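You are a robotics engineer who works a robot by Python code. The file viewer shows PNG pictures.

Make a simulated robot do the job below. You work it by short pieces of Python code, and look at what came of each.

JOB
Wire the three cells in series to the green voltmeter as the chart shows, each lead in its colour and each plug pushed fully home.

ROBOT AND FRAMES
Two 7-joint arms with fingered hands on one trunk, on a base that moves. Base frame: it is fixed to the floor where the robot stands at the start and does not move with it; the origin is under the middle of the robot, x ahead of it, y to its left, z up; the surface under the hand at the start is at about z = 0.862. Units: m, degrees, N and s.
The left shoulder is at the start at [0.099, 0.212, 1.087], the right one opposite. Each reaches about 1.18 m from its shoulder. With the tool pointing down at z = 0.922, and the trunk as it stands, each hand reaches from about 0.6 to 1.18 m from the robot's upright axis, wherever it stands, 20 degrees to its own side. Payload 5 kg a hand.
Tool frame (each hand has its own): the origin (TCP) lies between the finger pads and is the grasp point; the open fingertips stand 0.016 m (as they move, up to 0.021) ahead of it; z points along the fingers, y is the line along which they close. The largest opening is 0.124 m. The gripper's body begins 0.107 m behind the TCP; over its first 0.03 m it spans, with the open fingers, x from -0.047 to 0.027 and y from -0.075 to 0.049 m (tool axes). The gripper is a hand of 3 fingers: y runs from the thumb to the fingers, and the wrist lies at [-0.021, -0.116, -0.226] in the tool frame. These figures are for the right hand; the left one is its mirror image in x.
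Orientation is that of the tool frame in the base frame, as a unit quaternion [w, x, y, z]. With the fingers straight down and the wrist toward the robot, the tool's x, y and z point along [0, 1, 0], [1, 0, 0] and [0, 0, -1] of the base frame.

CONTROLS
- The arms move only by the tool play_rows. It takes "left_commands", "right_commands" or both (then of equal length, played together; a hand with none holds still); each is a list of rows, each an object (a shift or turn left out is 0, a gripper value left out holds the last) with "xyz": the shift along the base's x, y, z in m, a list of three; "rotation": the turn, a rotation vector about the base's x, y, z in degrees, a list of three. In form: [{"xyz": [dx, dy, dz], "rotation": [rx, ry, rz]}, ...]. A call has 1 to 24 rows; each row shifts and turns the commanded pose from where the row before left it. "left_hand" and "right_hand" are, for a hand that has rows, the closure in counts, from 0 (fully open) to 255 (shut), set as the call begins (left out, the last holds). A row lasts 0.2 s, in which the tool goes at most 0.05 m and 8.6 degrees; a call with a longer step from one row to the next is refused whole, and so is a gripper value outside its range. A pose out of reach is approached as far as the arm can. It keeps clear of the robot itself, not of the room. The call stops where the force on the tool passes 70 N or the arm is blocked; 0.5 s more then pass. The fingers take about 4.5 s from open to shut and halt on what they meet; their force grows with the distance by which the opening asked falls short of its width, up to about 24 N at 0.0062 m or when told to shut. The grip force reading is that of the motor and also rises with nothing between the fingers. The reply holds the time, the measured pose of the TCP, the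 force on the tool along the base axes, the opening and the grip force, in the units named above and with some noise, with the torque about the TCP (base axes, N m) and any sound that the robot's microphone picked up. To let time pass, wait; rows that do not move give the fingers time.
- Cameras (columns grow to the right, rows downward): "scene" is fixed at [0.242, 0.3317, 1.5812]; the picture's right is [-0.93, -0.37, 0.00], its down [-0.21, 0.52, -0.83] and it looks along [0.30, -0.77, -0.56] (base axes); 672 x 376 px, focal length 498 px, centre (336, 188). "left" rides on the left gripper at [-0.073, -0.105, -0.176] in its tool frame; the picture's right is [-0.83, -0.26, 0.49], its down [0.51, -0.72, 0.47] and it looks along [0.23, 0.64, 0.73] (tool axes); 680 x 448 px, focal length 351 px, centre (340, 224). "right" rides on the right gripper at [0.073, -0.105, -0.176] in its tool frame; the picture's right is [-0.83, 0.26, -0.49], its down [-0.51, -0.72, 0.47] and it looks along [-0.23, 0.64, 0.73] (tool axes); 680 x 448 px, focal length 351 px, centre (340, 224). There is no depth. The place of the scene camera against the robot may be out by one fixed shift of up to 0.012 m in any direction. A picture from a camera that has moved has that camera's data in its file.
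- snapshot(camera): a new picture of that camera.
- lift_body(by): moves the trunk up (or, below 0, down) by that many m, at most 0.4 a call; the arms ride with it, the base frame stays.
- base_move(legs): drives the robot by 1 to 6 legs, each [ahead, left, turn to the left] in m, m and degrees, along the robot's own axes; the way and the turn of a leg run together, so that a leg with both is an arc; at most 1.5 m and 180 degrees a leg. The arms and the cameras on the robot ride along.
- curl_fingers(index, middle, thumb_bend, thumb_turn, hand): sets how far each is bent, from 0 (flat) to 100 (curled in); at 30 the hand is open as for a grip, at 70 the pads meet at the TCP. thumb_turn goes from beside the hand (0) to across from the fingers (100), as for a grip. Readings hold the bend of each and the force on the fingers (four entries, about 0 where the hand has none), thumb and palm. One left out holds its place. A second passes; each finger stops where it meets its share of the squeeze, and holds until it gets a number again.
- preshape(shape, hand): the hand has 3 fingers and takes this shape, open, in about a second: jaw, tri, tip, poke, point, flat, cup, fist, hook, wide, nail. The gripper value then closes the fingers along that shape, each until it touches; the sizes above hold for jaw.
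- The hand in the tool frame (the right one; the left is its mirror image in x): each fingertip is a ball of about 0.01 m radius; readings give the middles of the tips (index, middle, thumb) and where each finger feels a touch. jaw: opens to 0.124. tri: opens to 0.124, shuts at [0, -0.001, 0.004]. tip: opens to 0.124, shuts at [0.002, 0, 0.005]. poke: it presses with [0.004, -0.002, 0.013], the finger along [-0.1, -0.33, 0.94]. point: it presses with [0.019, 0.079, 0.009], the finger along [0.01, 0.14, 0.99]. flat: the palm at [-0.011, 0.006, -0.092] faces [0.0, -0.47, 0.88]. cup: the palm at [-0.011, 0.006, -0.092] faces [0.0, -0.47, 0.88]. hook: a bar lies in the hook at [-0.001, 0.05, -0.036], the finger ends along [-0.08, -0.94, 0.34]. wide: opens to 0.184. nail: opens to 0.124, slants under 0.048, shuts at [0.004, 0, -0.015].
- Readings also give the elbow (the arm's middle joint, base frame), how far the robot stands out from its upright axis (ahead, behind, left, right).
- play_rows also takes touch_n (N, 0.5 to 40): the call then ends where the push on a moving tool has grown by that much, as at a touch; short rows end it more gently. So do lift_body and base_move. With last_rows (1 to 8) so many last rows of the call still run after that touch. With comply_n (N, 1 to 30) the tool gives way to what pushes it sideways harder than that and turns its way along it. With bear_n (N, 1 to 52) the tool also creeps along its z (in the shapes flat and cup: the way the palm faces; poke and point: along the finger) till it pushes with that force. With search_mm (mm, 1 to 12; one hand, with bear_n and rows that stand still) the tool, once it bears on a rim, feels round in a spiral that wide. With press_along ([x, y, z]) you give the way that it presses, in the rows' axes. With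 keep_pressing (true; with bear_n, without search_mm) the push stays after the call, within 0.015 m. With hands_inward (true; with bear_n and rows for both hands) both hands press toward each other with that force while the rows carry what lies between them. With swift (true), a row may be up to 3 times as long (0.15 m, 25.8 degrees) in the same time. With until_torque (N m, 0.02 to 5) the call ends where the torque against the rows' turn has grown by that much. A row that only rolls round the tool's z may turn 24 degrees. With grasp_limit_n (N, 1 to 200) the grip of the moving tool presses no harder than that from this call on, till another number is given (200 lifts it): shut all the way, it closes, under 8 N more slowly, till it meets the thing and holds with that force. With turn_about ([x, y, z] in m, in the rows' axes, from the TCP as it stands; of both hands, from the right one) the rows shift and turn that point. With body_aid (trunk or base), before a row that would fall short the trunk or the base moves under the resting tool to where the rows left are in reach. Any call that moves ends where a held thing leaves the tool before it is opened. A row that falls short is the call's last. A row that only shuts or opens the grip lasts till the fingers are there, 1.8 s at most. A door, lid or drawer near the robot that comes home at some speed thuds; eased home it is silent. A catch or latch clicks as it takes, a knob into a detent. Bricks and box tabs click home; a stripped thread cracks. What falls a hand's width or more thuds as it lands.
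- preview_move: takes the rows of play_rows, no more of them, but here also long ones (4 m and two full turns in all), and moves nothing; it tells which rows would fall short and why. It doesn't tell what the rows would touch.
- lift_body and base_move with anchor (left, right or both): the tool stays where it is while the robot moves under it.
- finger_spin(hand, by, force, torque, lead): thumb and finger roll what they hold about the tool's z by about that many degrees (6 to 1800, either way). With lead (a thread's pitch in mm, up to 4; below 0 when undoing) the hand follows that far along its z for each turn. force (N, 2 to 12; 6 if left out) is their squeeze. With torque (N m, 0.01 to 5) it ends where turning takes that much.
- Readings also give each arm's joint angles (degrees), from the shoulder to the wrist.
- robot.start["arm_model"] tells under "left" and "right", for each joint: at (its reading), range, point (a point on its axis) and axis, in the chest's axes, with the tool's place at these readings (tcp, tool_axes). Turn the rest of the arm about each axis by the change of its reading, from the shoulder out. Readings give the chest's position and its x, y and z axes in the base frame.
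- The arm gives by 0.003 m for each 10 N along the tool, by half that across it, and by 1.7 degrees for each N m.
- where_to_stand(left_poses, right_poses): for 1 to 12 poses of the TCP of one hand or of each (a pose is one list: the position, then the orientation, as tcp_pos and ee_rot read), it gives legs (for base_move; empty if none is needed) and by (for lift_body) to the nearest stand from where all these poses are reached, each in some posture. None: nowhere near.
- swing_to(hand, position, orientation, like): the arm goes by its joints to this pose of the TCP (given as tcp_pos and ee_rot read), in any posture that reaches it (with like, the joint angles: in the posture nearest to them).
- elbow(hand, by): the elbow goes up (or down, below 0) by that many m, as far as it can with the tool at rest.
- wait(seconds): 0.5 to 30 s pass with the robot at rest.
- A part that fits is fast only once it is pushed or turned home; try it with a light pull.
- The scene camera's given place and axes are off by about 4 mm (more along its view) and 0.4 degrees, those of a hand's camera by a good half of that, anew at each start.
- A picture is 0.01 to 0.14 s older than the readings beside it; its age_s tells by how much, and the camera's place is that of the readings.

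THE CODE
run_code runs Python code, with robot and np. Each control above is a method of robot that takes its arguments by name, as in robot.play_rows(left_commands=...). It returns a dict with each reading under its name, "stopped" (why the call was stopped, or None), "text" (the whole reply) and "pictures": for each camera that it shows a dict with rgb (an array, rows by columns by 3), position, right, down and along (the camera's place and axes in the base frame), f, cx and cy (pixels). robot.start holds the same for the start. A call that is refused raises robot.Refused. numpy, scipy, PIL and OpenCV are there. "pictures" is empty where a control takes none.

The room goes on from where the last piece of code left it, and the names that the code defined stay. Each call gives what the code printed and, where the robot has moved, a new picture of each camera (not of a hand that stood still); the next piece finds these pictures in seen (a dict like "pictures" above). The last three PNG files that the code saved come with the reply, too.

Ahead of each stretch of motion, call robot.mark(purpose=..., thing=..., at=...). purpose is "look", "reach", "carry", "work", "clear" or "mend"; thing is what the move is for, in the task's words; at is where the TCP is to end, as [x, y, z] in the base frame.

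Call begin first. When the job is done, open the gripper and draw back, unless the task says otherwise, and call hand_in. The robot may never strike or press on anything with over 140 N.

Request:
begin()

```text
The code runs in /workdir/runs/start0.
time: 0.0
left_tcp_pos: [0.8139, -0.103, 1.2179]
left_ee_rot: [0.0, 0.707, 0.707, 0.001]
left_contact_force: [-0.2, -0.2, 0.1]
left_moment: [-0.03, -0.01, -0.02]
left_grip_width: 0.1235
left_finger_force: 0.1
left_shape: jaw
left_bend: [30.0, 30.0, 30.0, 97.0]
left_finger forces: [0.0, 0.0, 0.0, 0.0, 0.1, 0.1]
left_fingertips: [[-0.0089, 0.0715, 0.0032], [0.0162, 0.0709, 0.0049], [-0.0001, -0.072, 0.0016]]
left_joint angles: [132.7, 6.6, -51.9, 79.0, 50.6, -112.4, 53.8]
left_elbow: [0.5722, 0.2369, 1.1636]
right_tcp_pos: [0.4743, -0.6135, 1.196]
right_ee_rot: [-0.001, 0.707, 0.707, 0.0]
right_contact_force: [-0.4, 0.1, -0.8]
right_moment: [-0.01, 0.0, 0.03]
right_grip_width: 0.1237
right_finger_force: 0.1
right_shape: jaw
right_bend: [30.0, 30.0, 30.0, 97.0]
right_finger forces: [0.0, 0.0, 0.0, 0.1, 0.0, 0.1]
right_fingertips: [[0.0095, 0.0705, 0.0037], [-0.0158, 0.0718, 0.0042], [0.0, -0.0723, 0.0023]]
right_joint angles: [35.2, 82.4, 57.0, 108.1, 90.1, -109.7, 12.4]
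right_elbow: [0.1182, -0.6898, 1.052]
trunk travel left (down, up): [-0.276, 0.287]
robot x, y, heading: [-0.0001, -0.0, -0.2]
stands out: [0.909, 0.297, 0.329, 0.765]
chest position: [0.0829, -0.0, 1.0995]
chest axes: [[0.8079, 0.0, -0.5893], [0.0, 1.0, 0.0], [0.5893, 0.0, 0.8079]]
at 0 s; pictures: scene, right, left
```

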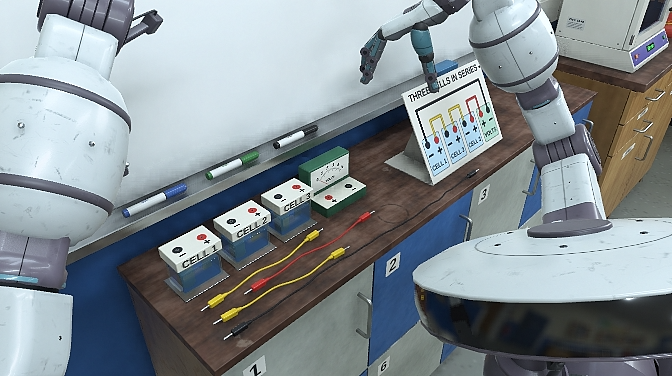

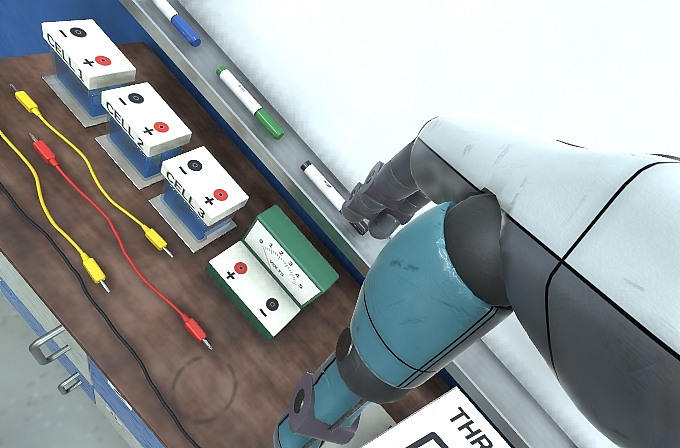

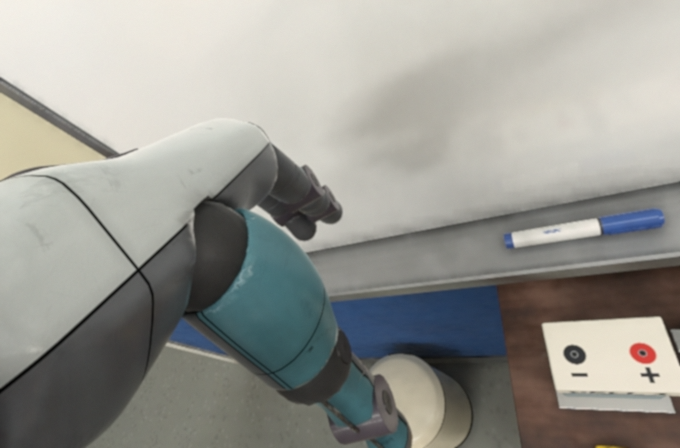

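```python
from PIL import Image
import cv2, json
S=robot.start
print(S.keys())
for k,p in S['pictures'].items():
    print(k,{a:(b if a!='rgb' else b.shape) for a,b in p.items()})
print(S['arm_model'])
def crop(p,box,scale,name):
    im=Image.fromarray(p['rgb'] if isinstance(p,dict) else p).crop(box)
    im=im.resize((int(im.width*scale),int(im.height*scale)),Image.LANCZOS); im.save(name)
P0=S['pictures']
crop(P0['scene'],(380,45,520,200),6,'a.png')
crop(P0['scene'],(140,130,400,350),5,'b.png')
crop(P0['right'],(0,0,360,400),3,'c.png')
```

```text
dict_keys(['stopped', 'text', 'time', 'left_tcp_pos', 'left_ee_rot', 'left_contact_force', 'left_moment', 'left_grip_width', 'left_finger_force', 'left_shape', 'left_bend', 'left_finger forces', 'left_fingertips', 'left_joint angles', 'left_elbow', 'right_tcp_pos', 'right_ee_rot', 'right_contact_force', 'right_moment', 'right_grip_width', 'right_finger_force', 'right_shape', 'right_bend', 'right_finger forces', 'right_fingertips', 'right_joint angles', 'right_elbow', 'trunk travel left (down, up)', 'robot x, y, heading', 'stands out', 'chest position', 'chest axes', 'pictures', 'arm_model'])
scene {'position': array([0.242 , 0.3317, 1.5812]), 'right': array([-0.9309, -0.3653,  0.    ]), 'down': array([-0.2056,  0.5239, -0.8266]), 'along': array([ 0.3019, -0.7695, -0.5628]), 'f': 497.9, 'cx': 336.0, 'cy': 188.0, 'age_s': 0.086, 'rgb': (376, 672, 3)}
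right {'position': array([ 0.3693, -0.5399,  1.3727]), 'right': array([ 0.2622, -0.8297,  0.4927]), 'down': array([-0.7216, -0.5076, -0.4707]), 'along': array([ 0.6406, -0.2321, -0.7319]), 'f': 350.7, 'cx': 340.0, 'cy': 224.0, 'age_s': 0.024, 'rgb': (448, 680, 3)}
left {'position': array([ 0.7084, -0.1772,  1.3934]), 'right': array([-0.2618, -0.8305, -0.4916]), 'down': array([-0.7231,  0.5062, -0.4701]), 'along': array([ 0.6392,  0.2324, -0.7331]), 'f': 350.7, 'cx': 340.0, 'cy': 224.0, 'age_s': 0.021, 'rgb': (448, 680, 3)}
{'left': {'at': [132.71, 6.56, -51.94, 78.97, 50.63, -112.4, 53.78], 'range': [[-66.0, 170.0], [-23.0, 147.0], [-147.0, 147.0], [2.0, 144.0], [-164.0, 164.0], [-115.0, 115.0], [-172.0, 172.0]], 'point': [[0.02, 0.1279, 0.0], [0.02, 0.2117, 0.0], [0.1248, 0.2281, 0.0967], [0.3566, 0.2383, 0.3408], [0.3556, 0.1423, 0.4505], [0.2938, -0.0817, 0.6408], [0.3465, -0.0817, 0.6248]], 'axis': [[0.0, -1.0, 0.0], [-0.6782, 0.0, 0.7348], [-0.73, -0.1143, -0.6738], [0.5858, -0.6125, -0.5308], [0.2059, 0.7459, -0.6334], [-0.2345, -0.5909, -0.772], [-0.9568, 0.0, 0.2906]], 'slides': [False, False, False, False, False, False, False], 'tcp': [0.5203, -0.103, 0.5268], 'tool_axes': [[0.0, 1.0, 0.0], [0.8079, 0.0, 0.5893], [0.5893, 0.0, -0.8079]]}, 'right': {'at': [35.23, 82.44, 56.97, 108.08, 90.05, -109.74, 12.44], 'range': [[-66.0, 170.0], [-23.0, 147.0], [-147.0, 147.0], [2.0, 144.0], [-164.0, 164.0], [-115.0, 115.0], [-172.0, 172.0]], 'point': [[0.02, -0.128, 0.0], [0.02, -0.2117, 0.0], [0.0309, -0.354, -0.0154], [0.0551, -0.6899, -0.0158], [0.0494, -0.6964, 0.1298], [0.0326, -0.6355, 0.4233], [0.0852, -0.6355, 0.4074]], 'axis': [[0.0, -1.0, 0.0], [-0.8169, 0.0, -0.5768], [0.0759, -0.9913, -0.1075], [-0.9965, -0.0718, -0.0422], [-0.056, 0.2027, 0.9776], [0.0625, -0.9765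, 0.2061], [0.9569, -0.0001, -0.2906]], 'slides': [False, False, False, False, False, False, False], 'tcp': [0.259, -0.6142, 0.3094], 'tool_axes': [[0.0001, 1.0, 0.0], [0.8079, -0.0001, 0.5893], [0.5893, 0.0, -0.8079]]}}
at 0 s; pictures: a.png, b.png, c.png
```

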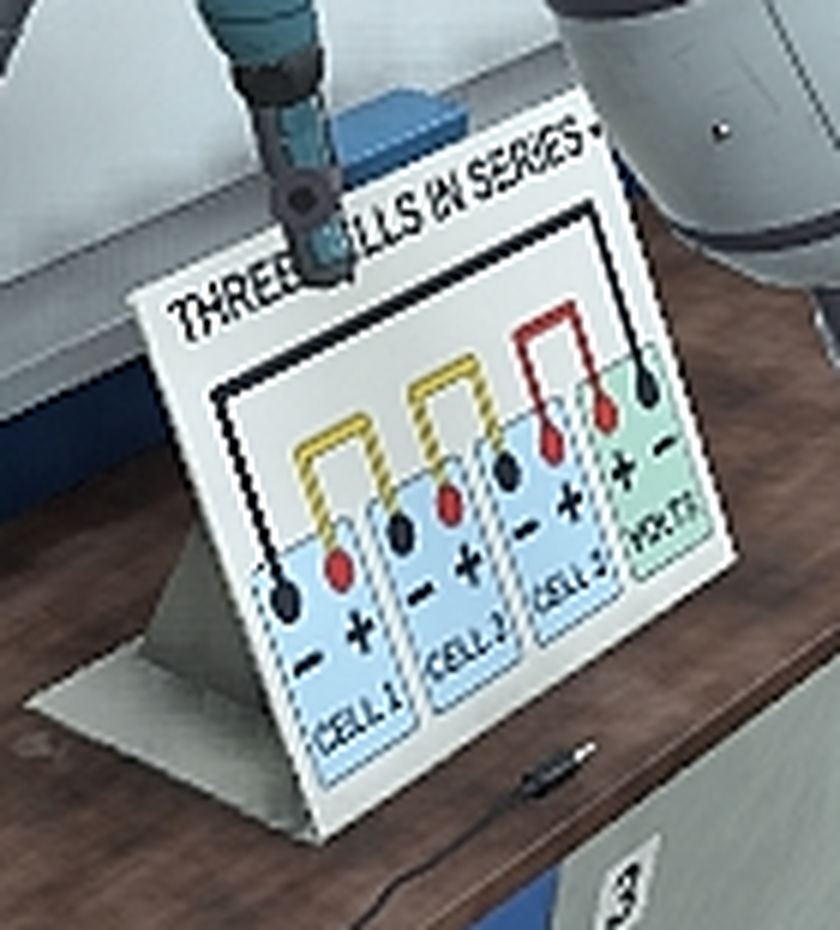

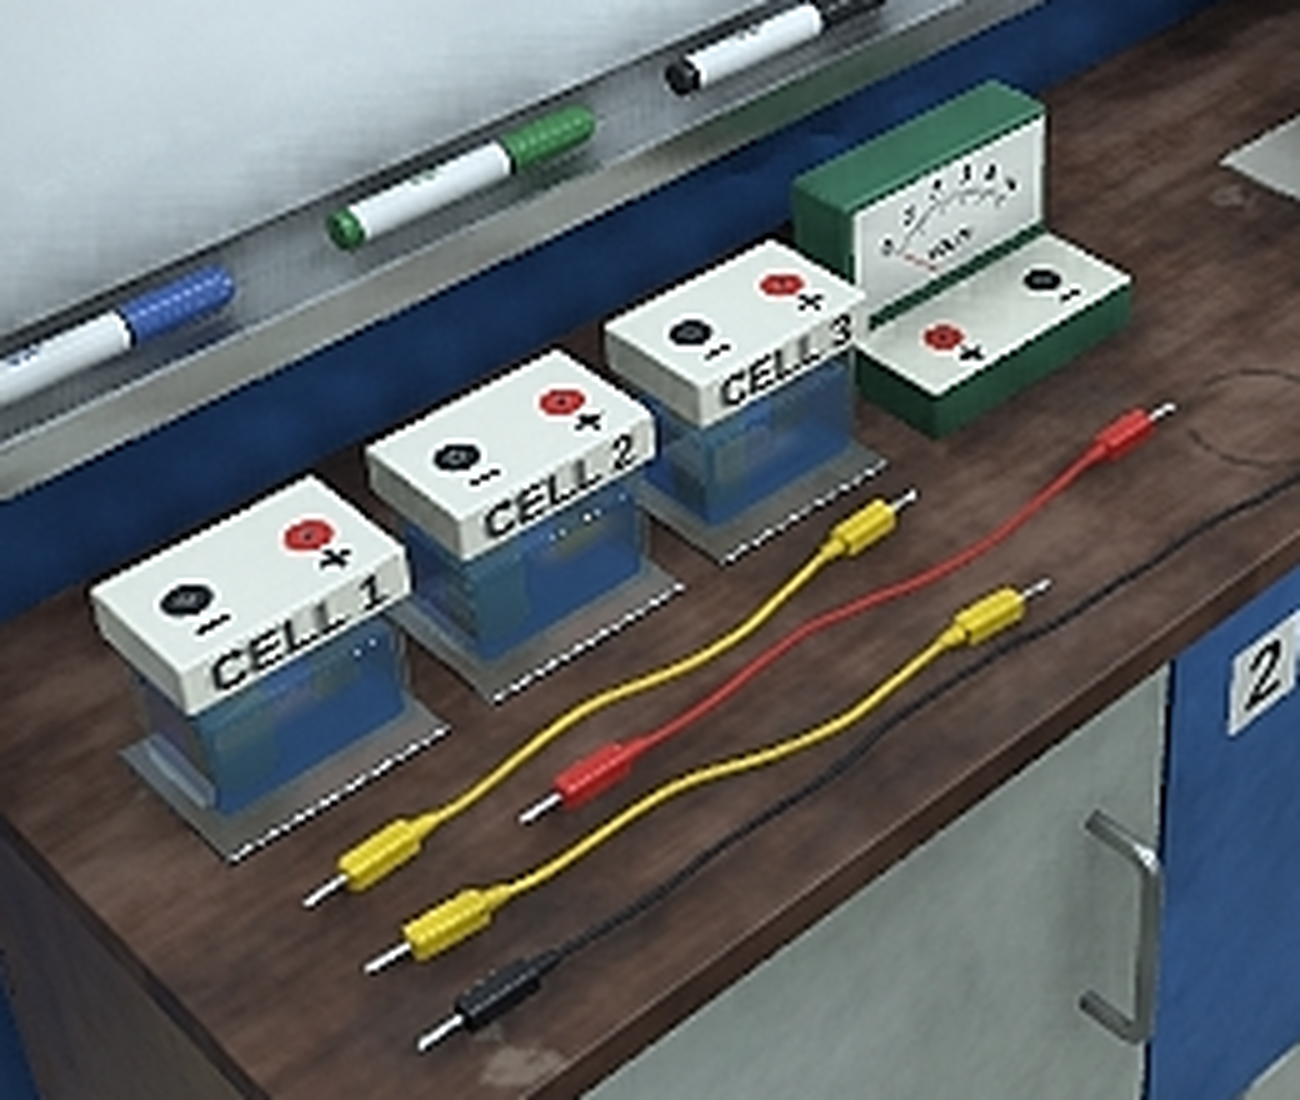

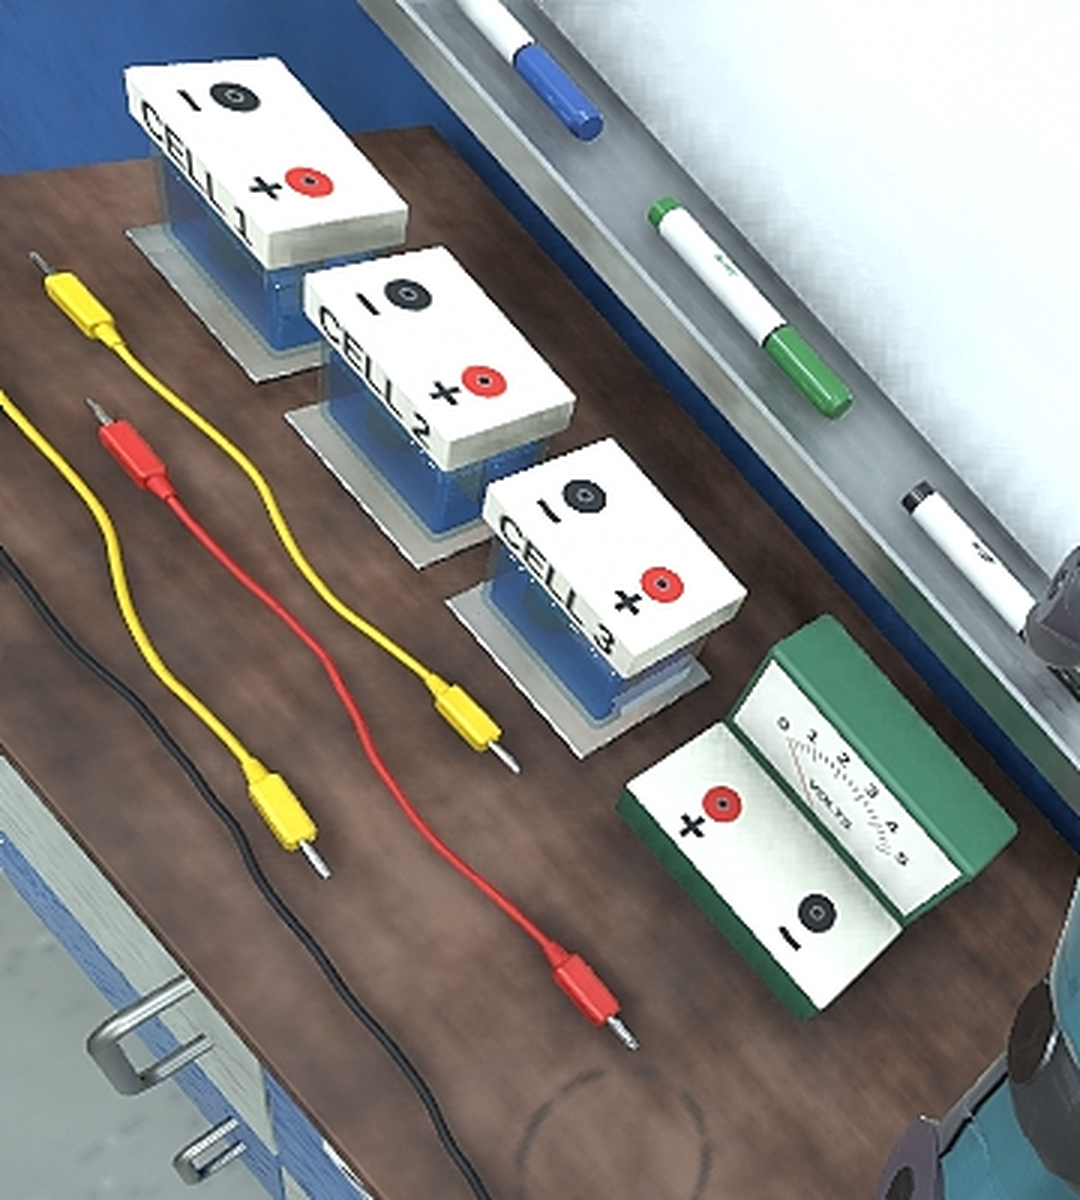

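```python
def ray(p,u,v):
    d=p['along']+p['right']*(u-p['cx'])/p['f']+p['down']*(v-p['cy'])/p['f']
    return np.array(p['position']),d/np.linalg.norm(d)
def tri(obs):
    A=np.zeros((3,3));b=np.zeros(3);rs=[]
    for p,u,v in obs:
        o,d=ray(p,u,v);M=np.eye(3)-np.outer(d,d);A+=M;b+=M@o;rs.append((o,M))
    x=np.linalg.solve(A,b)
    return x,[round(float(np.linalg.norm(M@(x-o))),4) for o,M in rs]
def onz(p,u,v,z):
    o,d=ray(p,u,v);return o+d*(z-o[2])/d[2]
def proj(p,x):
    d=np.array(x)-p['position'];z=d@p['along']
    return np.array([p['cx']+p['f']*(d@p['right'])/z,p['cy']+p['f']*(d@p['down'])/z])
np.set_printoptions(precision=4,suppress=True,linewidth=150)
sb=lambda u,v:(P0['scene'],140+u/5,130+v/5)
rc=lambda u,v:(P0['right'],u/3,v/3)
pts={'c1-':[sb(186,600),rc(235,96),(P0['left'],575,354.5)],'c1+':[sb(308,536),rc(309,182),(P0['left'],643,353.5)],
'c2-':[sb(457,457),rc(408,294)],'c2+':[sb(562,402),rc(484,381)],'c3-':[sb(689,332),rc(584,496)],'c3+':[sb(781,285),rc(661,584)],
'm+':[sb(943,337),rc(721,804)],'m-':[sb(1042,280),rc(817,913)],
'y1a tip':[sb(306,903),rc(32,254)],'y1a body':[sb(381,855),rc(76,302)],'y1b tip':[sb(915,493),rc(519,770)],'y1b body':[sb(864,527),rc(467,717)],
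'ra tip':[sb(522,821),rc(89,400)],'ra body':[sb(591,776),rc(131,452)],'rb tip':[sb(1173,406),rc(636,1047)],'rb body':[sb(1126,433),rc(586,988)],
'y2b tip':[sb(1049,583),rc(327,876)],'y2b body':[sb(990,616),rc(282,811)],
'c1 foot':[sb(232,860),rc(127,231)],'c1 foot2':[sb(450,730),rc(256,381)],'c3 foot':[sb(723,563),rc(446,602)],'c3 foot2':[sb(886,463),rc(582,757)],
'meter top fl':[sb(850,212),rc(772,652)],'meter top fr':[sb(1046,110),rc(972,876)],'meter top br':[sb(994,80),rc(1018,830)],'meter top bl':[sb(793,182),rc(829,614)],
'meter fl':[sb(935,393),rc(624,787)],'meter fr':[sb(1130,277),rc(820,1010)],
'c1 lid fl':[sb(182,677),rc(124,69)],'c1 lid fr':[sb(408,551),rc(268,234)],'c1 lid br':[sb(312,476),rc(407,206)],'c1 lid bl':[sb(91,592),rc(277,57)],
'blue marker end':[sb(230,284),rc(590,127)],'green end':[sb(590,122),rc(838,403)],
}
X={}
for k,o in pts.items():
    x,r=tri(o);X[k]=x;print(k,x,r)
```

```text
c1- [ 0.7765 -0.2195  0.9625] [0.0037, 0.0028, 0.005]
c1+ [ 0.756  -0.2686  0.962 ] [0.0039, 0.0026, 0.0051]
c2- [ 0.73   -0.3301  0.9602] [0.0017, 0.0017]
c2+ [ 0.7098 -0.3797  0.9589] [0.0018, 0.0018]
c3- [ 0.6834 -0.4449  0.9581] [0.0012, 0.0012]
c3+ [ 0.6632 -0.4948  0.9565] [0.0015, 0.0015]
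m+ [ 0.6158 -0.5711  0.8891] [0.0005, 0.0005]
m- [ 0.5896 -0.6378  0.8866] [0.0005, 0.0005]
y1a tip [ 0.707  -0.1687  0.8732] [0.0, 0.0]
y1a body [ 0.6943 -0.1987  0.8743] [0.0007, 0.0007]
y1b tip [ 0.5935 -0.482   0.8665] [0.0005, 0.0005]
y1b body [ 0.6042 -0.449   0.8685] [0.0004, 0.0004]
ra tip [ 0.6548 -0.236   0.8707] [0.0001, 0.0001]
ra body [ 0.6409 -0.2657  0.8722] [0.0001, 0.0001]
rb tip [ 0.505  -0.5919  0.8631] [0.0001, 0.0001]
rb body [ 0.5179 -0.5598  0.8661] [0.0, 0.0]
y2b tip [ 0.5141 -0.4447  0.8673] [0.0003, 0.0003]
y2b body [ 0.5298 -0.4146  0.8681] [0.0005, 0.0005]
c1 foot [ 0.7483 -0.179   0.8702] [0.0008, 0.0008]
c1 foot2 [ 0.7098 -0.2715  0.868 ] [0.0011, 0.0011]
c3 foot [ 0.6539 -0.407   0.8657] [0.0007, 0.0007]
c3 foot2 [ 0.6165 -0.5021  0.8624] [0.0004, 0.0004]
meter top fl [ 0.6556 -0.5529  0.9632] [0.0023, 0.0023]
meter top fr [ 0.6067 -0.6832  0.9574] [0.0022, 0.0022]
meter top br [ 0.6395 -0.6967  0.9607] [0.002, 0.002]
meter top bl [ 0.6915 -0.5672  0.9635] [0.0026, 0.0026]
meter fl [ 0.6011 -0.5275  0.8889] [0.0005, 0.0005]
meter fr [ 0.5492 -0.6585  0.8847] [0.0006, 0.0006]
c1 lid fl [ 0.7554 -0.1827  0.9599] [0.0021, 0.0021]
c1 lid fr [ 0.718  -0.2739  0.9588] [0.0019, 0.0019]
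c1 lid br [ 0.7775 -0.2983  0.9603] [0.0018, 0.0018]
c1 lid bl [ 0.815  -0.2081  0.961 ] [0.0022, 0.0022]
blue marker end [ 0.8417 -0.346   1.0091] [0.0036, 0.0036]
green end [ 0.7696 -0.5181  1.0087] [0.0047, 0.0047]
at 0 s; pictures: none, as the robot has not moved
```

```python
def snap(cam,n=1):
    ps=[robot.snapshot(camera=cam) for i in range(n)]
    global LAST
    LAST=ps[-1]
    p=dict(ps[0]['pictures'][cam])
    p['rgb']=np.clip(np.mean([q['pictures'][cam]['rgb'].astype(float) for q in ps],0)+.5,0,255).astype(np.uint8)
    for k in('position','right','down','along'):
        p[k]=np.mean([q['pictures'][cam][k] for q in ps],0)
    p['all']=[q['pictures'][cam]['position'] for q in ps]
    return p
A0={c:snap(c,4) for c in('scene','right','left')}
print(LAST['text']); print(LAST.keys())
print(A0['right']['all'])
def montage(items,name,cols=None):
    ims=[]
    for p,box,s in items:
        im=Image.fromarray(p['rgb'] if isinstance(p,dict) else p).crop(box)
        ims.append(im.resize((int(im.width*s),int(im.height*s)),Image.BICUBIC))
    cols=cols or len(ims);w=max(i.width for i in ims);h=max(i.height for i in ims)
    M=Image.new('RGB',(w*cols,h*((len(ims)+cols-1)//cols)))
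    for i,im in enumerate(ims):M.paste(im,((i%cols)*w,(i//cols)*h))
    M.save(name)
montage([(A0['right'],(70,245,120,295),10),(A0['right'],(170,305,220,355),10),(A0['right'],(132,214,182,264),10),(A0['scene'],(195,280,245,330),10),(A0['scene'],(210,300,260,350),10),(A0['scene'],(300,220,350,270),10)],'a.png',3)
crop(A0['scene'],(345,0,485,105),8,'b.png')
crop(A0['scene'],(0,0,672,376),2,'c.png')
```

```text
taken
dict_keys(['stopped', 'text', 'taken', 'pictures'])
[array([ 0.3693, -0.5399,  1.3727]), array([ 0.3693, -0.5399,  1.3727]), array([ 0.3693, -0.5399,  1.3727]), array([ 0.3693, -0.5399,  1.3727])]
at 0 s; pictures: a.png, b.png, c.png
```

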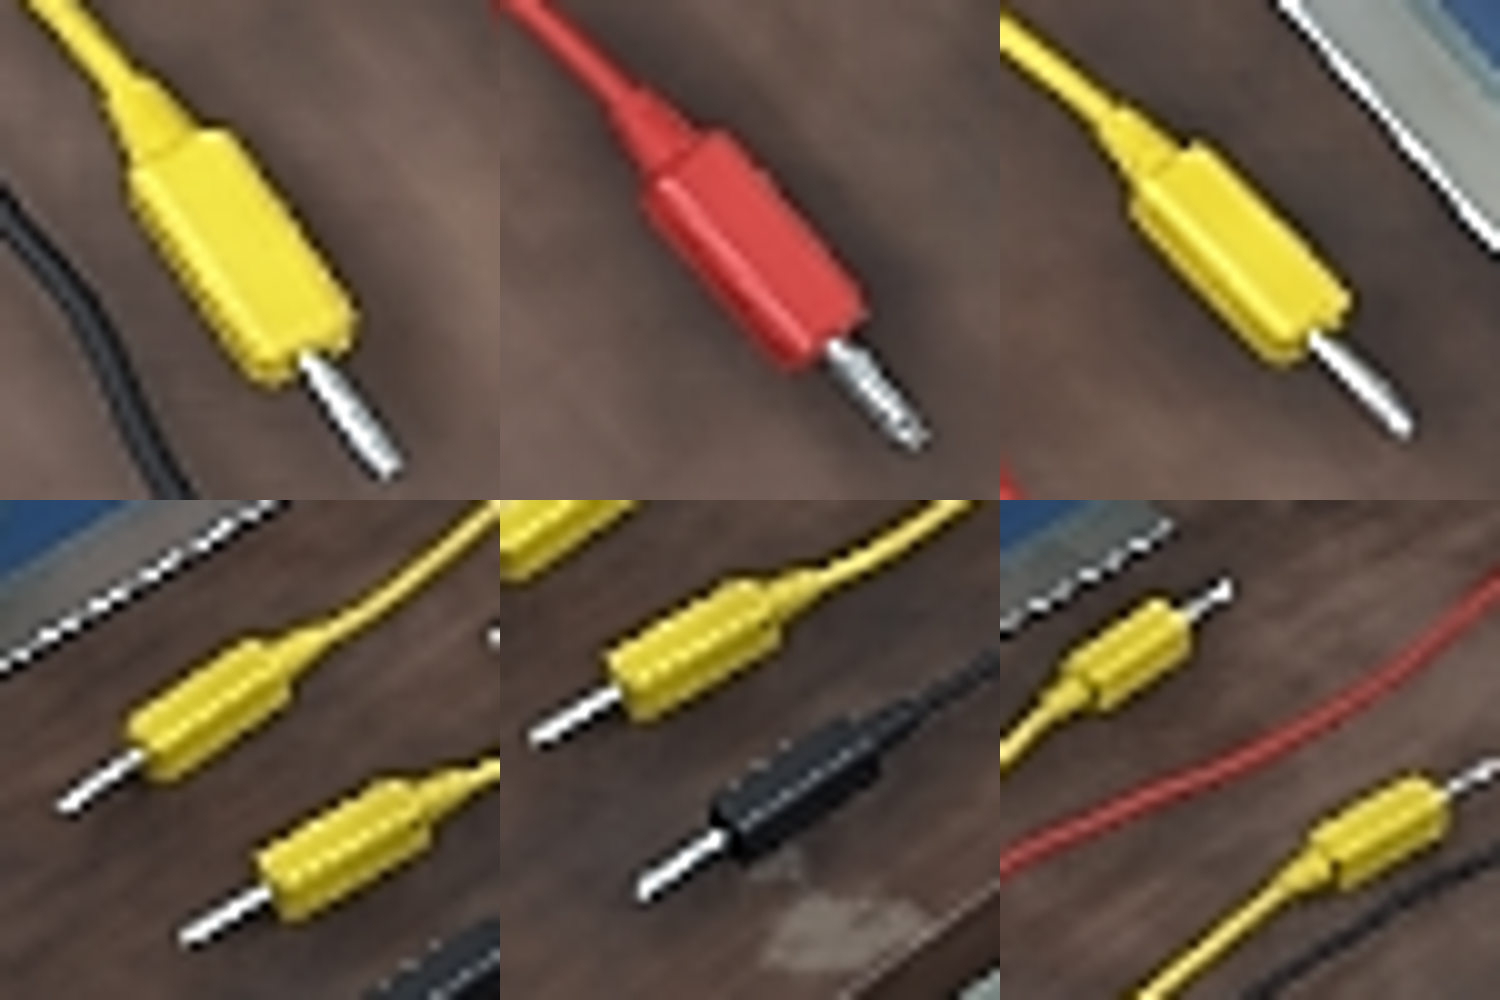

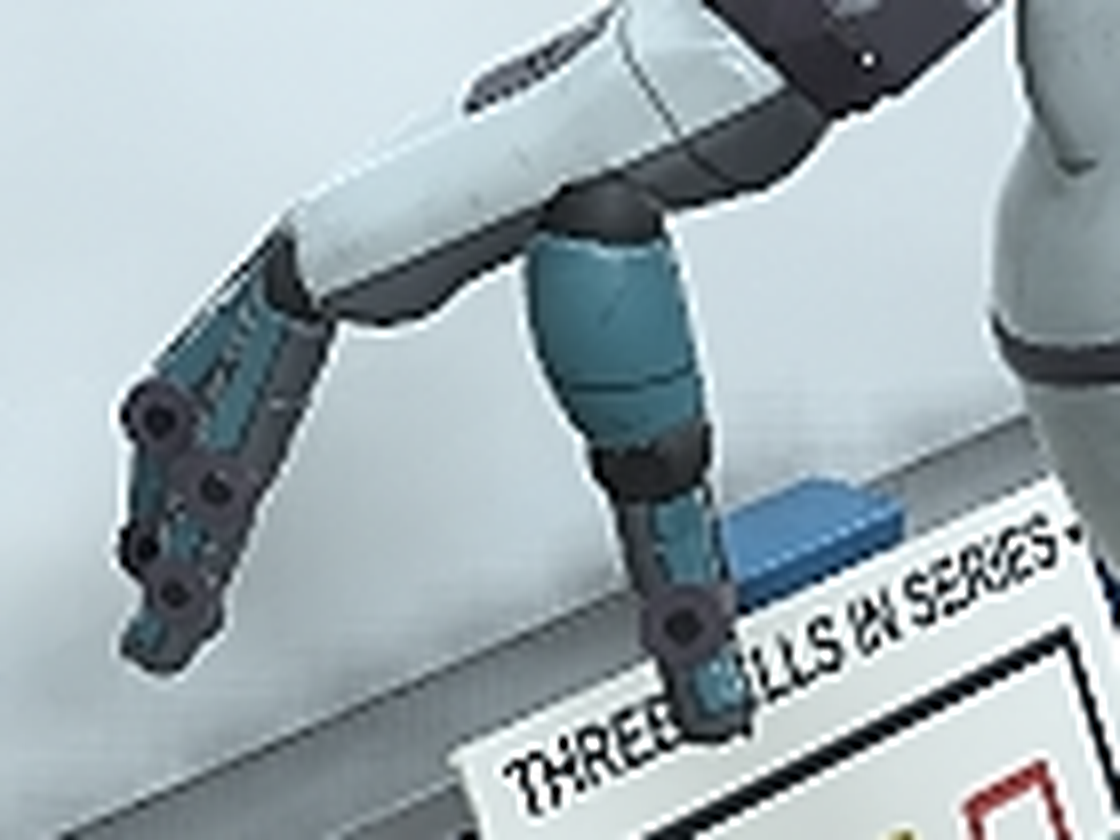

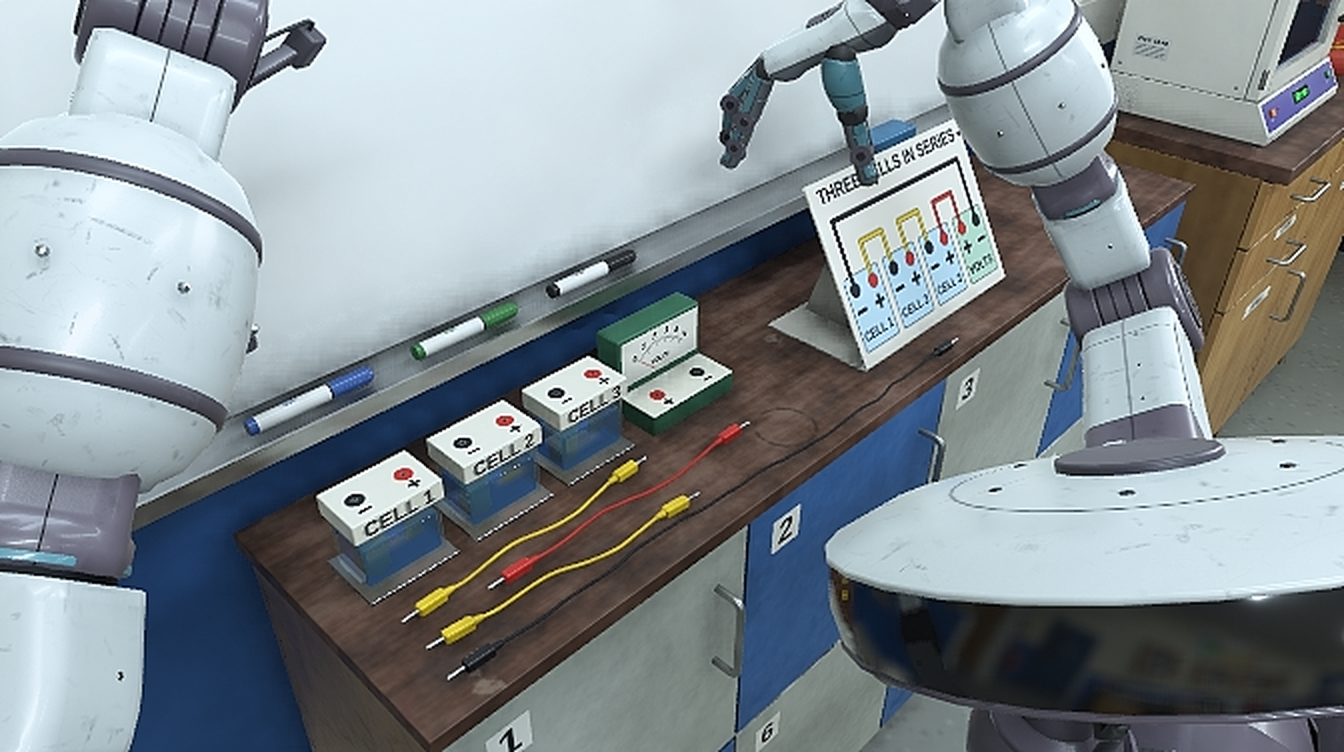

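```python
from scipy.spatial.transform import Rotation as Ro, Slerp
from scipy.optimize import least_squares
for c in P0: P0[c]['cam']=c
CAL={c:np.zeros(6) for c in P0}
def corr(p,cal=None):
    e=(cal or CAL)[p['cam']]
    R=np.c_[p['right'],p['down'],p['along']];U,_,Vt=np.linalg.svd(R);R=U@Vt
    q=dict(p);q['position']=p['position']+R@e[:3];R2=R@Ro.from_rotvec(e[3:]).as_matrix()
    q['right'],q['down'],q['along']=R2.T;return q
OBS={k:list(v) for k,v in pts.items() if 'end' not in k}
groups={'sock':['c1-','c1+','c2-','c2+','c3-','c3+'],'ms':['m+','m-'],'tips':[k for k in OBS if 'tip' in k],'foot':[k for k in OBS if 'foot' in k],'lid':[k for k in OBS if 'lid' in k],'mt':[k for k in OBS if 'meter top' in k],'body':[k for k in OBS if 'body' in k]}
def BA(verbose=True):
    names=list(OBS);cams=list(CAL)
    x0=np.r_[np.concatenate([CAL[c] for c in cams]),np.concatenate([X[k] for k in names])]
    def un(x):return {c:x[6*i:6*i+6] for i,c in enumerate(cams)},{k:x[18+3*i:21+3*i] for i,k in enumerate(names)}
    def f(x):
        cal,Y=un(x);r=[];cache={}
        for c in cams:
            r+=list(cal[c][:3]/(0.008 if c=='scene' else 0.002));r+=list(cal[c][3:]/np.radians(.4 if c=='scene' else .25))
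        for k in names:
            s=0.35 if k in groups['sock']+groups['ms'] else 0.8
            for p,u,v in OBS[k]:
                if id(p) not in cache:cache[id(p)]=corr(p,cal)
                r+=list((proj(cache[id(p)],Y[k])-[u,v])/s)
        for g,ks in groups.items():
            z=np.array([Y[k][2] for k in ks]);r+=list((z-z.mean())/0.0002)
        r.append((np.mean([Y[k][2] for k in groups['tips']])-ZT-0.0065)/ZS)
        return np.array(r)
    s=least_squares(f,x0,x_scale=0.001,loss='soft_l1');cal,Y=un(s.x);CAL.update(cal);X.update(Y)
    if verbose:
        print('cost',s.cost,len(s.fun))
        for c in cams:print(c,CAL[c][:3],np.degrees(CAL[c][3:]))
ZT=0.862;ZS=0.003
BA()
d=X['c3+']-X['c1-'];print(np.degrees(np.arctan2(d[1],d[0])))
sc=corr(P0['scene']);rr=corr(P0['right']);ll=corr(P0['left'])
e1=onz(sc,429/2,736/2,ZT);e2=onz(sc,1194/2,186/2,ZT);e3=onz(sc,234/2,535/2,ZT);print(e1,e2,e3,np.degrees(np.arctan2(*(e2-e1)[1::-1])))
HD=np.radians(-22.0)
Nn=np.array([np.cos(HD),np.sin(HD),0]);Uu=np.array([np.sin(HD),-np.cos(HD),0]);Zz=np.array([0,0,1.])
TM=np.c_[Uu,Nn,Zz]
T=lambda x:TM.T@np.array(x);B=lambda t:TM@np.array(t)
for k in OBS:print(k,X[k],T(X[k]))
for e in(e1,e2,e3):print(T(e))
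for k,(u,v) in {'y2a tip':(213,324),'y2a body':(229.3,315),'ka tip':(224,339.7),'ka body':(239.8,329),'kb tip':(479,169.5),'kb body':(471.5,173.7)}.items():print(k,T(onz(sc,u,v,ZT+.0065)))
for k,(u,v) in {'chart fl':(433.3,185.3),'chart bl':(384,162.5),'chart fr':(503,138.5)}.items():print(k,T(onz(sc,u,v,ZT)))
print(T(tri([(sc,140+230/5,130+284/5),(rr,590/3,127/3)])[0]))
```

```text
cost 7.562511600221605 181
scene [ 0.0025 -0.0041 -0.0055] [ 0.1715  0.0995 -0.2506]
right [0.0003 0.0013 0.0018] [-0.1961  0.1907 -0.0286]
left [-0.0009  0.0006  0.0003] [-0.0196 -0.09    0.1194]
-112.89587293060123
[ 0.6203 -0.0838  0.862 ] [-0.028 -1.596  0.862] [ 0.946  -0.2183  0.862 ] -113.20402407662337
c1- [ 0.7763 -0.2223  0.9621] [-0.0847  0.8031  0.9621]
c1+ [ 0.7556 -0.2715  0.9621] [-0.0313  0.8022  0.9621]
c2- [ 0.7282 -0.3361  0.9621] [0.0388 0.8011 0.9621]
c2+ [ 0.7074 -0.3854  0.9621] [0.0924 0.8002 0.9621]
c3- [ 0.6802 -0.45    0.9621] [0.1624 0.7993 0.9621]
c3+ [ 0.6594 -0.4992  0.9621] [0.2158 0.7984 0.9621]
m+ [ 0.6113 -0.5743  0.8965] [0.3034 0.7819 0.8965]
m- [ 0.5845 -0.6391  0.8965] [0.3736 0.7813 0.8965]
y1a tip [ 0.7062 -0.1749  0.8724] [-0.1024  0.7203  0.8724]
y1a body [ 0.6934 -0.205   0.8742] [-0.0696  0.7197  0.8742]
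y1b tip [ 0.5901 -0.4867  0.8724] [0.2302 0.7295 0.8724]
y1b body [ 0.6009 -0.4542  0.8742] [0.196  0.7273 0.8742]
ra tip [ 0.653  -0.2427  0.8724] [-0.0196  0.6963  0.8724]
ra body [ 0.6389 -0.2723  0.8742] [0.0131 0.6944 0.8742]
rb tip [ 0.5015 -0.5943  0.8724] [0.3632 0.6877 0.8724]
rb body [ 0.5145 -0.563   0.8742] [0.3293 0.6879 0.8742]
y2b tip [ 0.5115 -0.4499  0.8724] [0.2255 0.6428 0.8724]
y2b body [ 0.5268 -0.4202  0.8742] [0.1923 0.6458 0.8742]
c1 foot [ 0.7477 -0.1852  0.8697] [-0.1083  0.7626  0.8697]
c1 foot2 [ 0.7081 -0.278   0.8697] [-0.0076  0.7607  0.8697]
c3 foot [ 0.651  -0.4126  0.8697] [0.1387 0.7582 0.8697]
c3 foot2 [ 0.6123 -0.5064  0.8697] [0.2402 0.7574 0.8697]
meter top fl [ 0.6517 -0.5564  0.9698] [0.2717 0.8126 0.9698]
meter top fr [ 0.6004 -0.682   0.9698] [0.4075 0.8122 0.9698]
meter top br [ 0.6341 -0.6967  0.9698] [0.4085 0.8489 0.9698]
meter top bl [ 0.6874 -0.5706  0.9698] [0.2715 0.8511 0.9698]
meter fl [ 0.5965 -0.5314  0.8959] [0.2693 0.7522 0.8959]
meter fr [ 0.5439 -0.6592  0.8952] [0.4074 0.7513 0.8952]
c1 lid fl [ 0.7548 -0.1892  0.9607] [-0.1073  0.7707  0.9607]
c1 lid fr [ 0.7165 -0.2803  0.9608] [-0.0085  0.7693  0.9608]
c1 lid br [ 0.7766 -0.3041  0.9608] [-0.009   0.834   0.9608]
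c1 lid bl [ 0.8148 -0.2141  0.9608] [-0.1067  0.8356  0.9608]
[-0.1547  0.6065  0.862 ]
[1.4903 0.5719 0.862 ]
[-0.152   0.9589  0.862 ]
y2a tip [-0.1037  0.6822  0.8685]
y2a body [-0.0702  0.6781  0.8685]
ka tip [-0.111   0.6385  0.8685]
ka body [-0.0769  0.6374  0.8685]
kb tip [0.7121 0.6061 0.8685]
kb body [0.6789 0.6097 0.8685]
chart fl [0.5688 0.657  0.862 ]
chart bl [0.5692 0.8232 0.862 ]
chart fr [0.9327 0.6502 0.862 ]
[0.0111 0.9109 1.0105]
at 0 s; pictures: none, as the robot has not moved
```

```python
HD=np.radians(-22.9)
Nn=np.array([np.cos(HD),np.sin(HD),0]);Uu=np.array([np.sin(HD),-np.cos(HD),0]);TM=np.c_[Uu,Nn,Zz]
ZT=0.865
for k in OBS:print(k,T(X[k]))
for k,(u,v) in {'y2a tip':(213,324),'y2a body':(229.3,315),'ka tip':(224,339.7),'ka body':(239.8,329),'kb tip':(479,169.5),'kb body':(471.5,173.7)}.items():X[k]=onz(sc,u,v,.8724 if 'tip' in k else .8742);print(k,T(X[k]))
print(T(onz(sc,429/2,736/2,.866)),T(onz(sc,234/2,535/2,.866)))
def rot(ax,deg):return Ro.from_rotvec(np.array(ax,float)/np.linalg.norm(ax)*np.radians(deg)).as_matrix()
SG={'left':-1,'right':1}
def Rpick(h,th,yaw=0,roll=0,pin=None):
    s=SG[h] if pin is None else pin
    a=s*Uu;z=a*np.sin(np.radians(th))-Zz*np.cos(np.radians(th));y=Nn
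    return rot(Zz,yaw)@rot(Uu,roll)@np.c_[np.cross(y,z),y,z]
def Rins(h,th,psi,roll=0):
    s=SG[h];return rot(Zz,-s*psi)@rot(Nn,90*s)@Rpick(h,th,0,roll)
def quat(R):q=Ro.from_matrix(R).as_quat();return [q[3],q[0],q[1],q[2]]
def q2R(q):return Ro.from_quat([q[1],q[2],q[3],q[0]]).as_matrix()
AM=S['arm_model'];ST=dict(S)
def fk(h,q,chest=None):
    m=AM[h];cp,cR=chest or (np.array(ST['chest position']),np.array(ST['chest axes']).T)
    R=np.eye(3);t=np.zeros(3);ps=[];ax=[]
    for i in range(7):
        p=np.array(m['point'][i]);a=np.array(m['axis'][i])
        ps.append(cp+cR@(R@p+t));ax.append(cR@R@a)
        Ri=rot(a,q[i]-m['at'][i]);t=t+R@(p-Ri@p);R=R@Ri
    return cp+cR@(R@np.array(m['tcp'])+t),cR@R@np.array(m['tool_axes']).T,np.array(ps),np.array(ax)
def ik(h,p,R,q0,chest=None,it=40):
    q=np.array(q0,float);lo,hi=np.array(AM[h]['range']).T
    for i in range(it):
        x,Rc,ps,ax=fk(h,q,chest);e=np.r_[p-x,0.3*Ro.from_matrix(R@Rc.T).as_rotvec()]
        if np.linalg.norm(e)<2e-4 and i>1:break
        J=np.r_[np.cross(ax,x-ps).T,0.3*ax.T];Ji=J.T@np.linalg.inv(J@J.T+1e-4*np.eye(6))
        g=-0.05*(((q-(lo+hi)/2)/((hi-lo)/2))**7)
        q=np.clip(q+np.degrees(np.clip(Ji@e+(np.eye(7)-Ji@J)@g,-.2,.2)),lo,hi)
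    return q,np.linalg.norm(e)
def pose(h):return np.array(ST[h+'_tcp_pos']),q2R(ST[h+'_ee_rot'])
def simpath(h,wps,chest=None,q=None,verbose=True):
    q=ST[h+'_joint angles'] if q is None else q
    p0,R0=fk(h,q,chest)[:2];out=[]
    for nm,p,R in wps:
        rv=Ro.from_matrix(R@R0.T).as_rotvec();n=int(max(np.linalg.norm(p-p0)/.04,np.linalg.norm(rv)/.15))+1;em=0
        for k in range(1,n+1):
            q,e=ik(h,p0+(p-p0)*k/n,Ro.from_rotvec(rv*k/n).as_matrix()@R0,q,chest);em=max(em,e)
        p0,R0=p,R;ps=fk(h,q,chest)[2];out.append(q)
        if verbose:print(h[0],nm,np.round(q).astype(int),'err %.3f %.3f'%(e,em),'elbow',T(ps[3]).round(2),'wrist',T(ps[5]).round(2))
    return out
print(fk('left',S['left_joint angles'])[:2])
th=40
up=lambda d:np.array([0,0,d])
def seqs(th):
    L=[];Rr=[]
    for l,sa,sb_,pl,pr in(('y2','c2+','c3-',45,45),('r','c3+','m+',90,60),('y1','c1+','c2-',45,90),('k','c1-','m-',45,60)):
        L+=[(l+'a',X[l+'a body'],Rpick('left',th)),(sa,X[sa]+up(.02),Rins('left',th,pl))]
        Rr+=[(l+'b',X[l+'b body'],Rpick('right',th)),(sb_,X[sb_]+up(.02),Rins('right',th,pr))]
    return L,Rr
L,Rr=seqs(40)
for dz in(0,0.15):
    ch=(np.array(S['chest position'])+up(dz),np.array(S['chest axes']).T);print(dz)
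    simpath('left',L,ch);simpath('right',Rr,ch)
```

```text
c1- [-0.0973  0.8016  0.9621]
c1+ [-0.0439  0.8016  0.9621]
c2- [0.0263 0.8016 0.9621]
c2+ [0.0798 0.8016 0.9621]
c3- [0.1499 0.8017 0.9621]
c3+ [0.2033 0.8016 0.9621]
m+ [0.2911 0.7866 0.8965]
m- [0.3613 0.7871 0.8965]
y1a tip [-0.1137  0.7186  0.8724]
y1a body [-0.0809  0.7185  0.8742]
y1b tip [0.2187 0.733  0.8724]
y1b body [0.1846 0.7303 0.8742]
ra tip [-0.0305  0.696   0.8724]
ra body [0.0022 0.6945 0.8742]
rb tip [0.3523 0.6933 0.8724]
rb body [0.3185 0.693  0.8742]
y2b tip [0.2154 0.6462 0.8724]
y2b body [0.1821 0.6488 0.8742]
c1 foot [-0.1203  0.7608  0.8697]
c1 foot2 [-0.0195  0.7605  0.8697]
c3 foot [0.1268 0.7602 0.8697]
c3 foot2 [0.2283 0.7611 0.8697]
meter top fl [0.2589 0.8168 0.9698]
meter top fr [0.3947 0.8185 0.9698]
meter top br [0.3951 0.8552 0.9698]
meter top bl [0.2581 0.8553 0.9698]
meter fl [0.2574 0.7563 0.8959]
meter fr [0.3955 0.7576 0.8952]
c1 lid fl [-0.1194  0.7689  0.9607]
c1 lid fr [-0.0206  0.7691  0.9608]
c1 lid br [-0.0221  0.8338  0.9608]
c1 lid bl [-0.1198  0.8338  0.9608]
y2a tip [-0.116   0.6773  0.8724]
y2a body [-0.0834  0.6722  0.8742]
ka tip [-0.1225  0.6337  0.8724]
ka body [-0.0894  0.6318  0.8742]
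kb tip [0.6965 0.6144 0.8724]
kb body [0.6608 0.6161 0.8742]
[-0.1655  0.6012  0.866 ] [-0.1683  0.9516  0.866 ]
(array([ 0.8138, -0.1025,  1.2188]), array([[-0.0008,  1.    ,  0.0006],
       [ 1.    ,  0.0008, -0.0008],
       [-0.0008,  0.0006, -1.    ]]))
0
l y2a [ 127    0  -94  105   44 -113   61] err 0.000 0.000 elbow [-0.39  0.46  1.09] wrist [0.05 0.56 1.06]
l c2+ [110  -2 -72 102  21 -89 128] err 0.000 0.000 elbow [-0.37  0.45  0.96] wrist [0.03 0.59 1.11]
l ra [ 134  -11 -100   95   53 -107   66] err 0.000 0.000 elbow [-0.29  0.48  1.15] wrist [0.13 0.58 1.06]
l c3+ [ 130  -23  -90   67   40 -115  172] err 0.166 0.166 elbow [-0.2   0.49  1.12] wrist [0.2  0.69 1.12]
l y1a [ 145   -6 -111   98   61  -93   69] err 0.000 0.121 elbow [-0.33  0.46  1.23] wrist [0.05 0.6  1.06]
l c1+ [124  15 -85 109  33 -76 138] err 0.000 0.000 elbow [-0.5   0.41  1.07] wrist [-0.09  0.59  1.11]
l ka [ 145   -2 -108  112   61 -100   77] err 0.000 0.000 elbow [-0.36  0.45  1.23] wrist [0.04 0.52 1.06]
l c1- [122  20 -83 110  34 -73 135] err 0.000 0.000 elbow [-0.54  0.38  1.06] wrist [-0.15  0.59  1.11]
r y2b [  -7  120   31  141   56 -102   83] err 0.000 0.000 elbow [0.45 0.51 1.26] wrist [0.05 0.53 1.06]
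r c3- [  5  87  36 135  36 -73 136] err 0.000 0.000 elbow [0.59 0.38 1.07] wrist [0.2  0.59 1.11]
r rb [  -5   88   38  137   36 -104   49] err 0.000 0.000 elbow [0.59 0.38 1.07] wrist [0.19 0.58 1.06]
r m+ [ 12  59  35 136  24 -83 119] err 0.000 0.000 elbow [0.57 0.28 0.87] wrist [0.28 0.57 1.05]
r y1b [ -5 125  26 130  56 -92  79] err 0.000 0.000 elbow [0.43 0.52 1.29] wrist [0.06 0.61 1.06]
r c2- [ -45  129   82  124   47 -115  172] err 0.123 0.123 elbow [0.35 0.61 1.14] wrist [-0.09  0.6   1.11]
r kb [-31  48  78 124  37 -73   3] err 0.000 0.076 elbow [0.61 0.07 0.97] wrist [0.53 0.5  1.06]
r m- [ 11  52  45 132  28 -79 106] err 0.000 0.000 elbow [0.55 0.24 0.83] wrist [0.35 0.57 1.05]
0.15
l y2a [ 118   -1 -104  101   34 -107   66] err 0.000 0.000 elbow [-0.38  0.46  1.16] wrist [0.05 0.56 1.06]
l c2+ [ 97   0 -78 100   8 -81 129] err 0.000 0.000 elbow [-0.36  0.41  1.01] wrist [0.03 0.59 1.11]
l ra [ 119  -12 -106   90   39 -105   67] err 0.000 0.000 elbow [-0.29  0.48  1.17] wrist [0.13 0.58 1.06]
l c3+ [  96  -23  -82   65   -4 -115  157] err 0.175 0.175 elbow [-0.18  0.44  1.03] wrist [0.2  0.68 1.05]
l y1a [ 121   -4 -107   94   38 -100   65] err 0.000 0.126 elbow [-0.36  0.47  1.19] wrist [0.05 0.6  1.06]
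l c1+ [ 99  14 -77 106  13 -75 128] err 0.000 0.000 elbow [-0.47  0.37  1.03] wrist [-0.09  0.59  1.11]
l ka [ 122   -1 -109  108   39 -107   74] err 0.000 0.000 elbow [-0.38  0.46  1.19] wrist [0.04 0.52 1.06]
l c1- [101  20 -78 108  16 -71 129] err 0.000 0.000 elbow [-0.52  0.35  1.05] wrist [-0.15  0.59  1.11]
r y2b [-26 128  27 136  43 -96  99] err 0.000 0.000 elbow [0.39 0.58 1.35] wrist [0.05 0.53 1.06]
r c3- [-16  91  33 133  14 -63 155] err 0.000 0.000 elbow [0.58 0.4  1.23] wrist [0.2  0.59 1.11]
r rb [-22  96  29 132  26 -93  69] err 0.000 0.000 elbow [0.56 0.43 1.25] wrist [0.19 0.58 1.06]
r m+ [  0  61  23 130   7 -68 136] err 0.000 0.000 elbow [0.59 0.25 1.04] wrist [0.28 0.57 1.05]
r y1b [-20 136  18 126  48 -82  97] err 0.000 0.000 elbow [0.33 0.59 1.41] wrist [0.06 0.61 1.06]
r c2- [ -66  130   91  121   28 -115  172] err 0.116 0.116 elbow [0.35 0.61 1.17] wrist [-0.09  0.61  1.14]
r kb [-56  55  67 119  20 -53  36] err 0.000 0.078 elbow [0.63 0.1  1.23] wrist [0.53 0.5  1.06]
r m- [  3  47  33 126  13 -62 114] err 0.000 0.000 elbow [0.55 0.18 0.96] wrist [0.35 0.57 1.05]
at 0 s; pictures: none, as the robot has not moved
```

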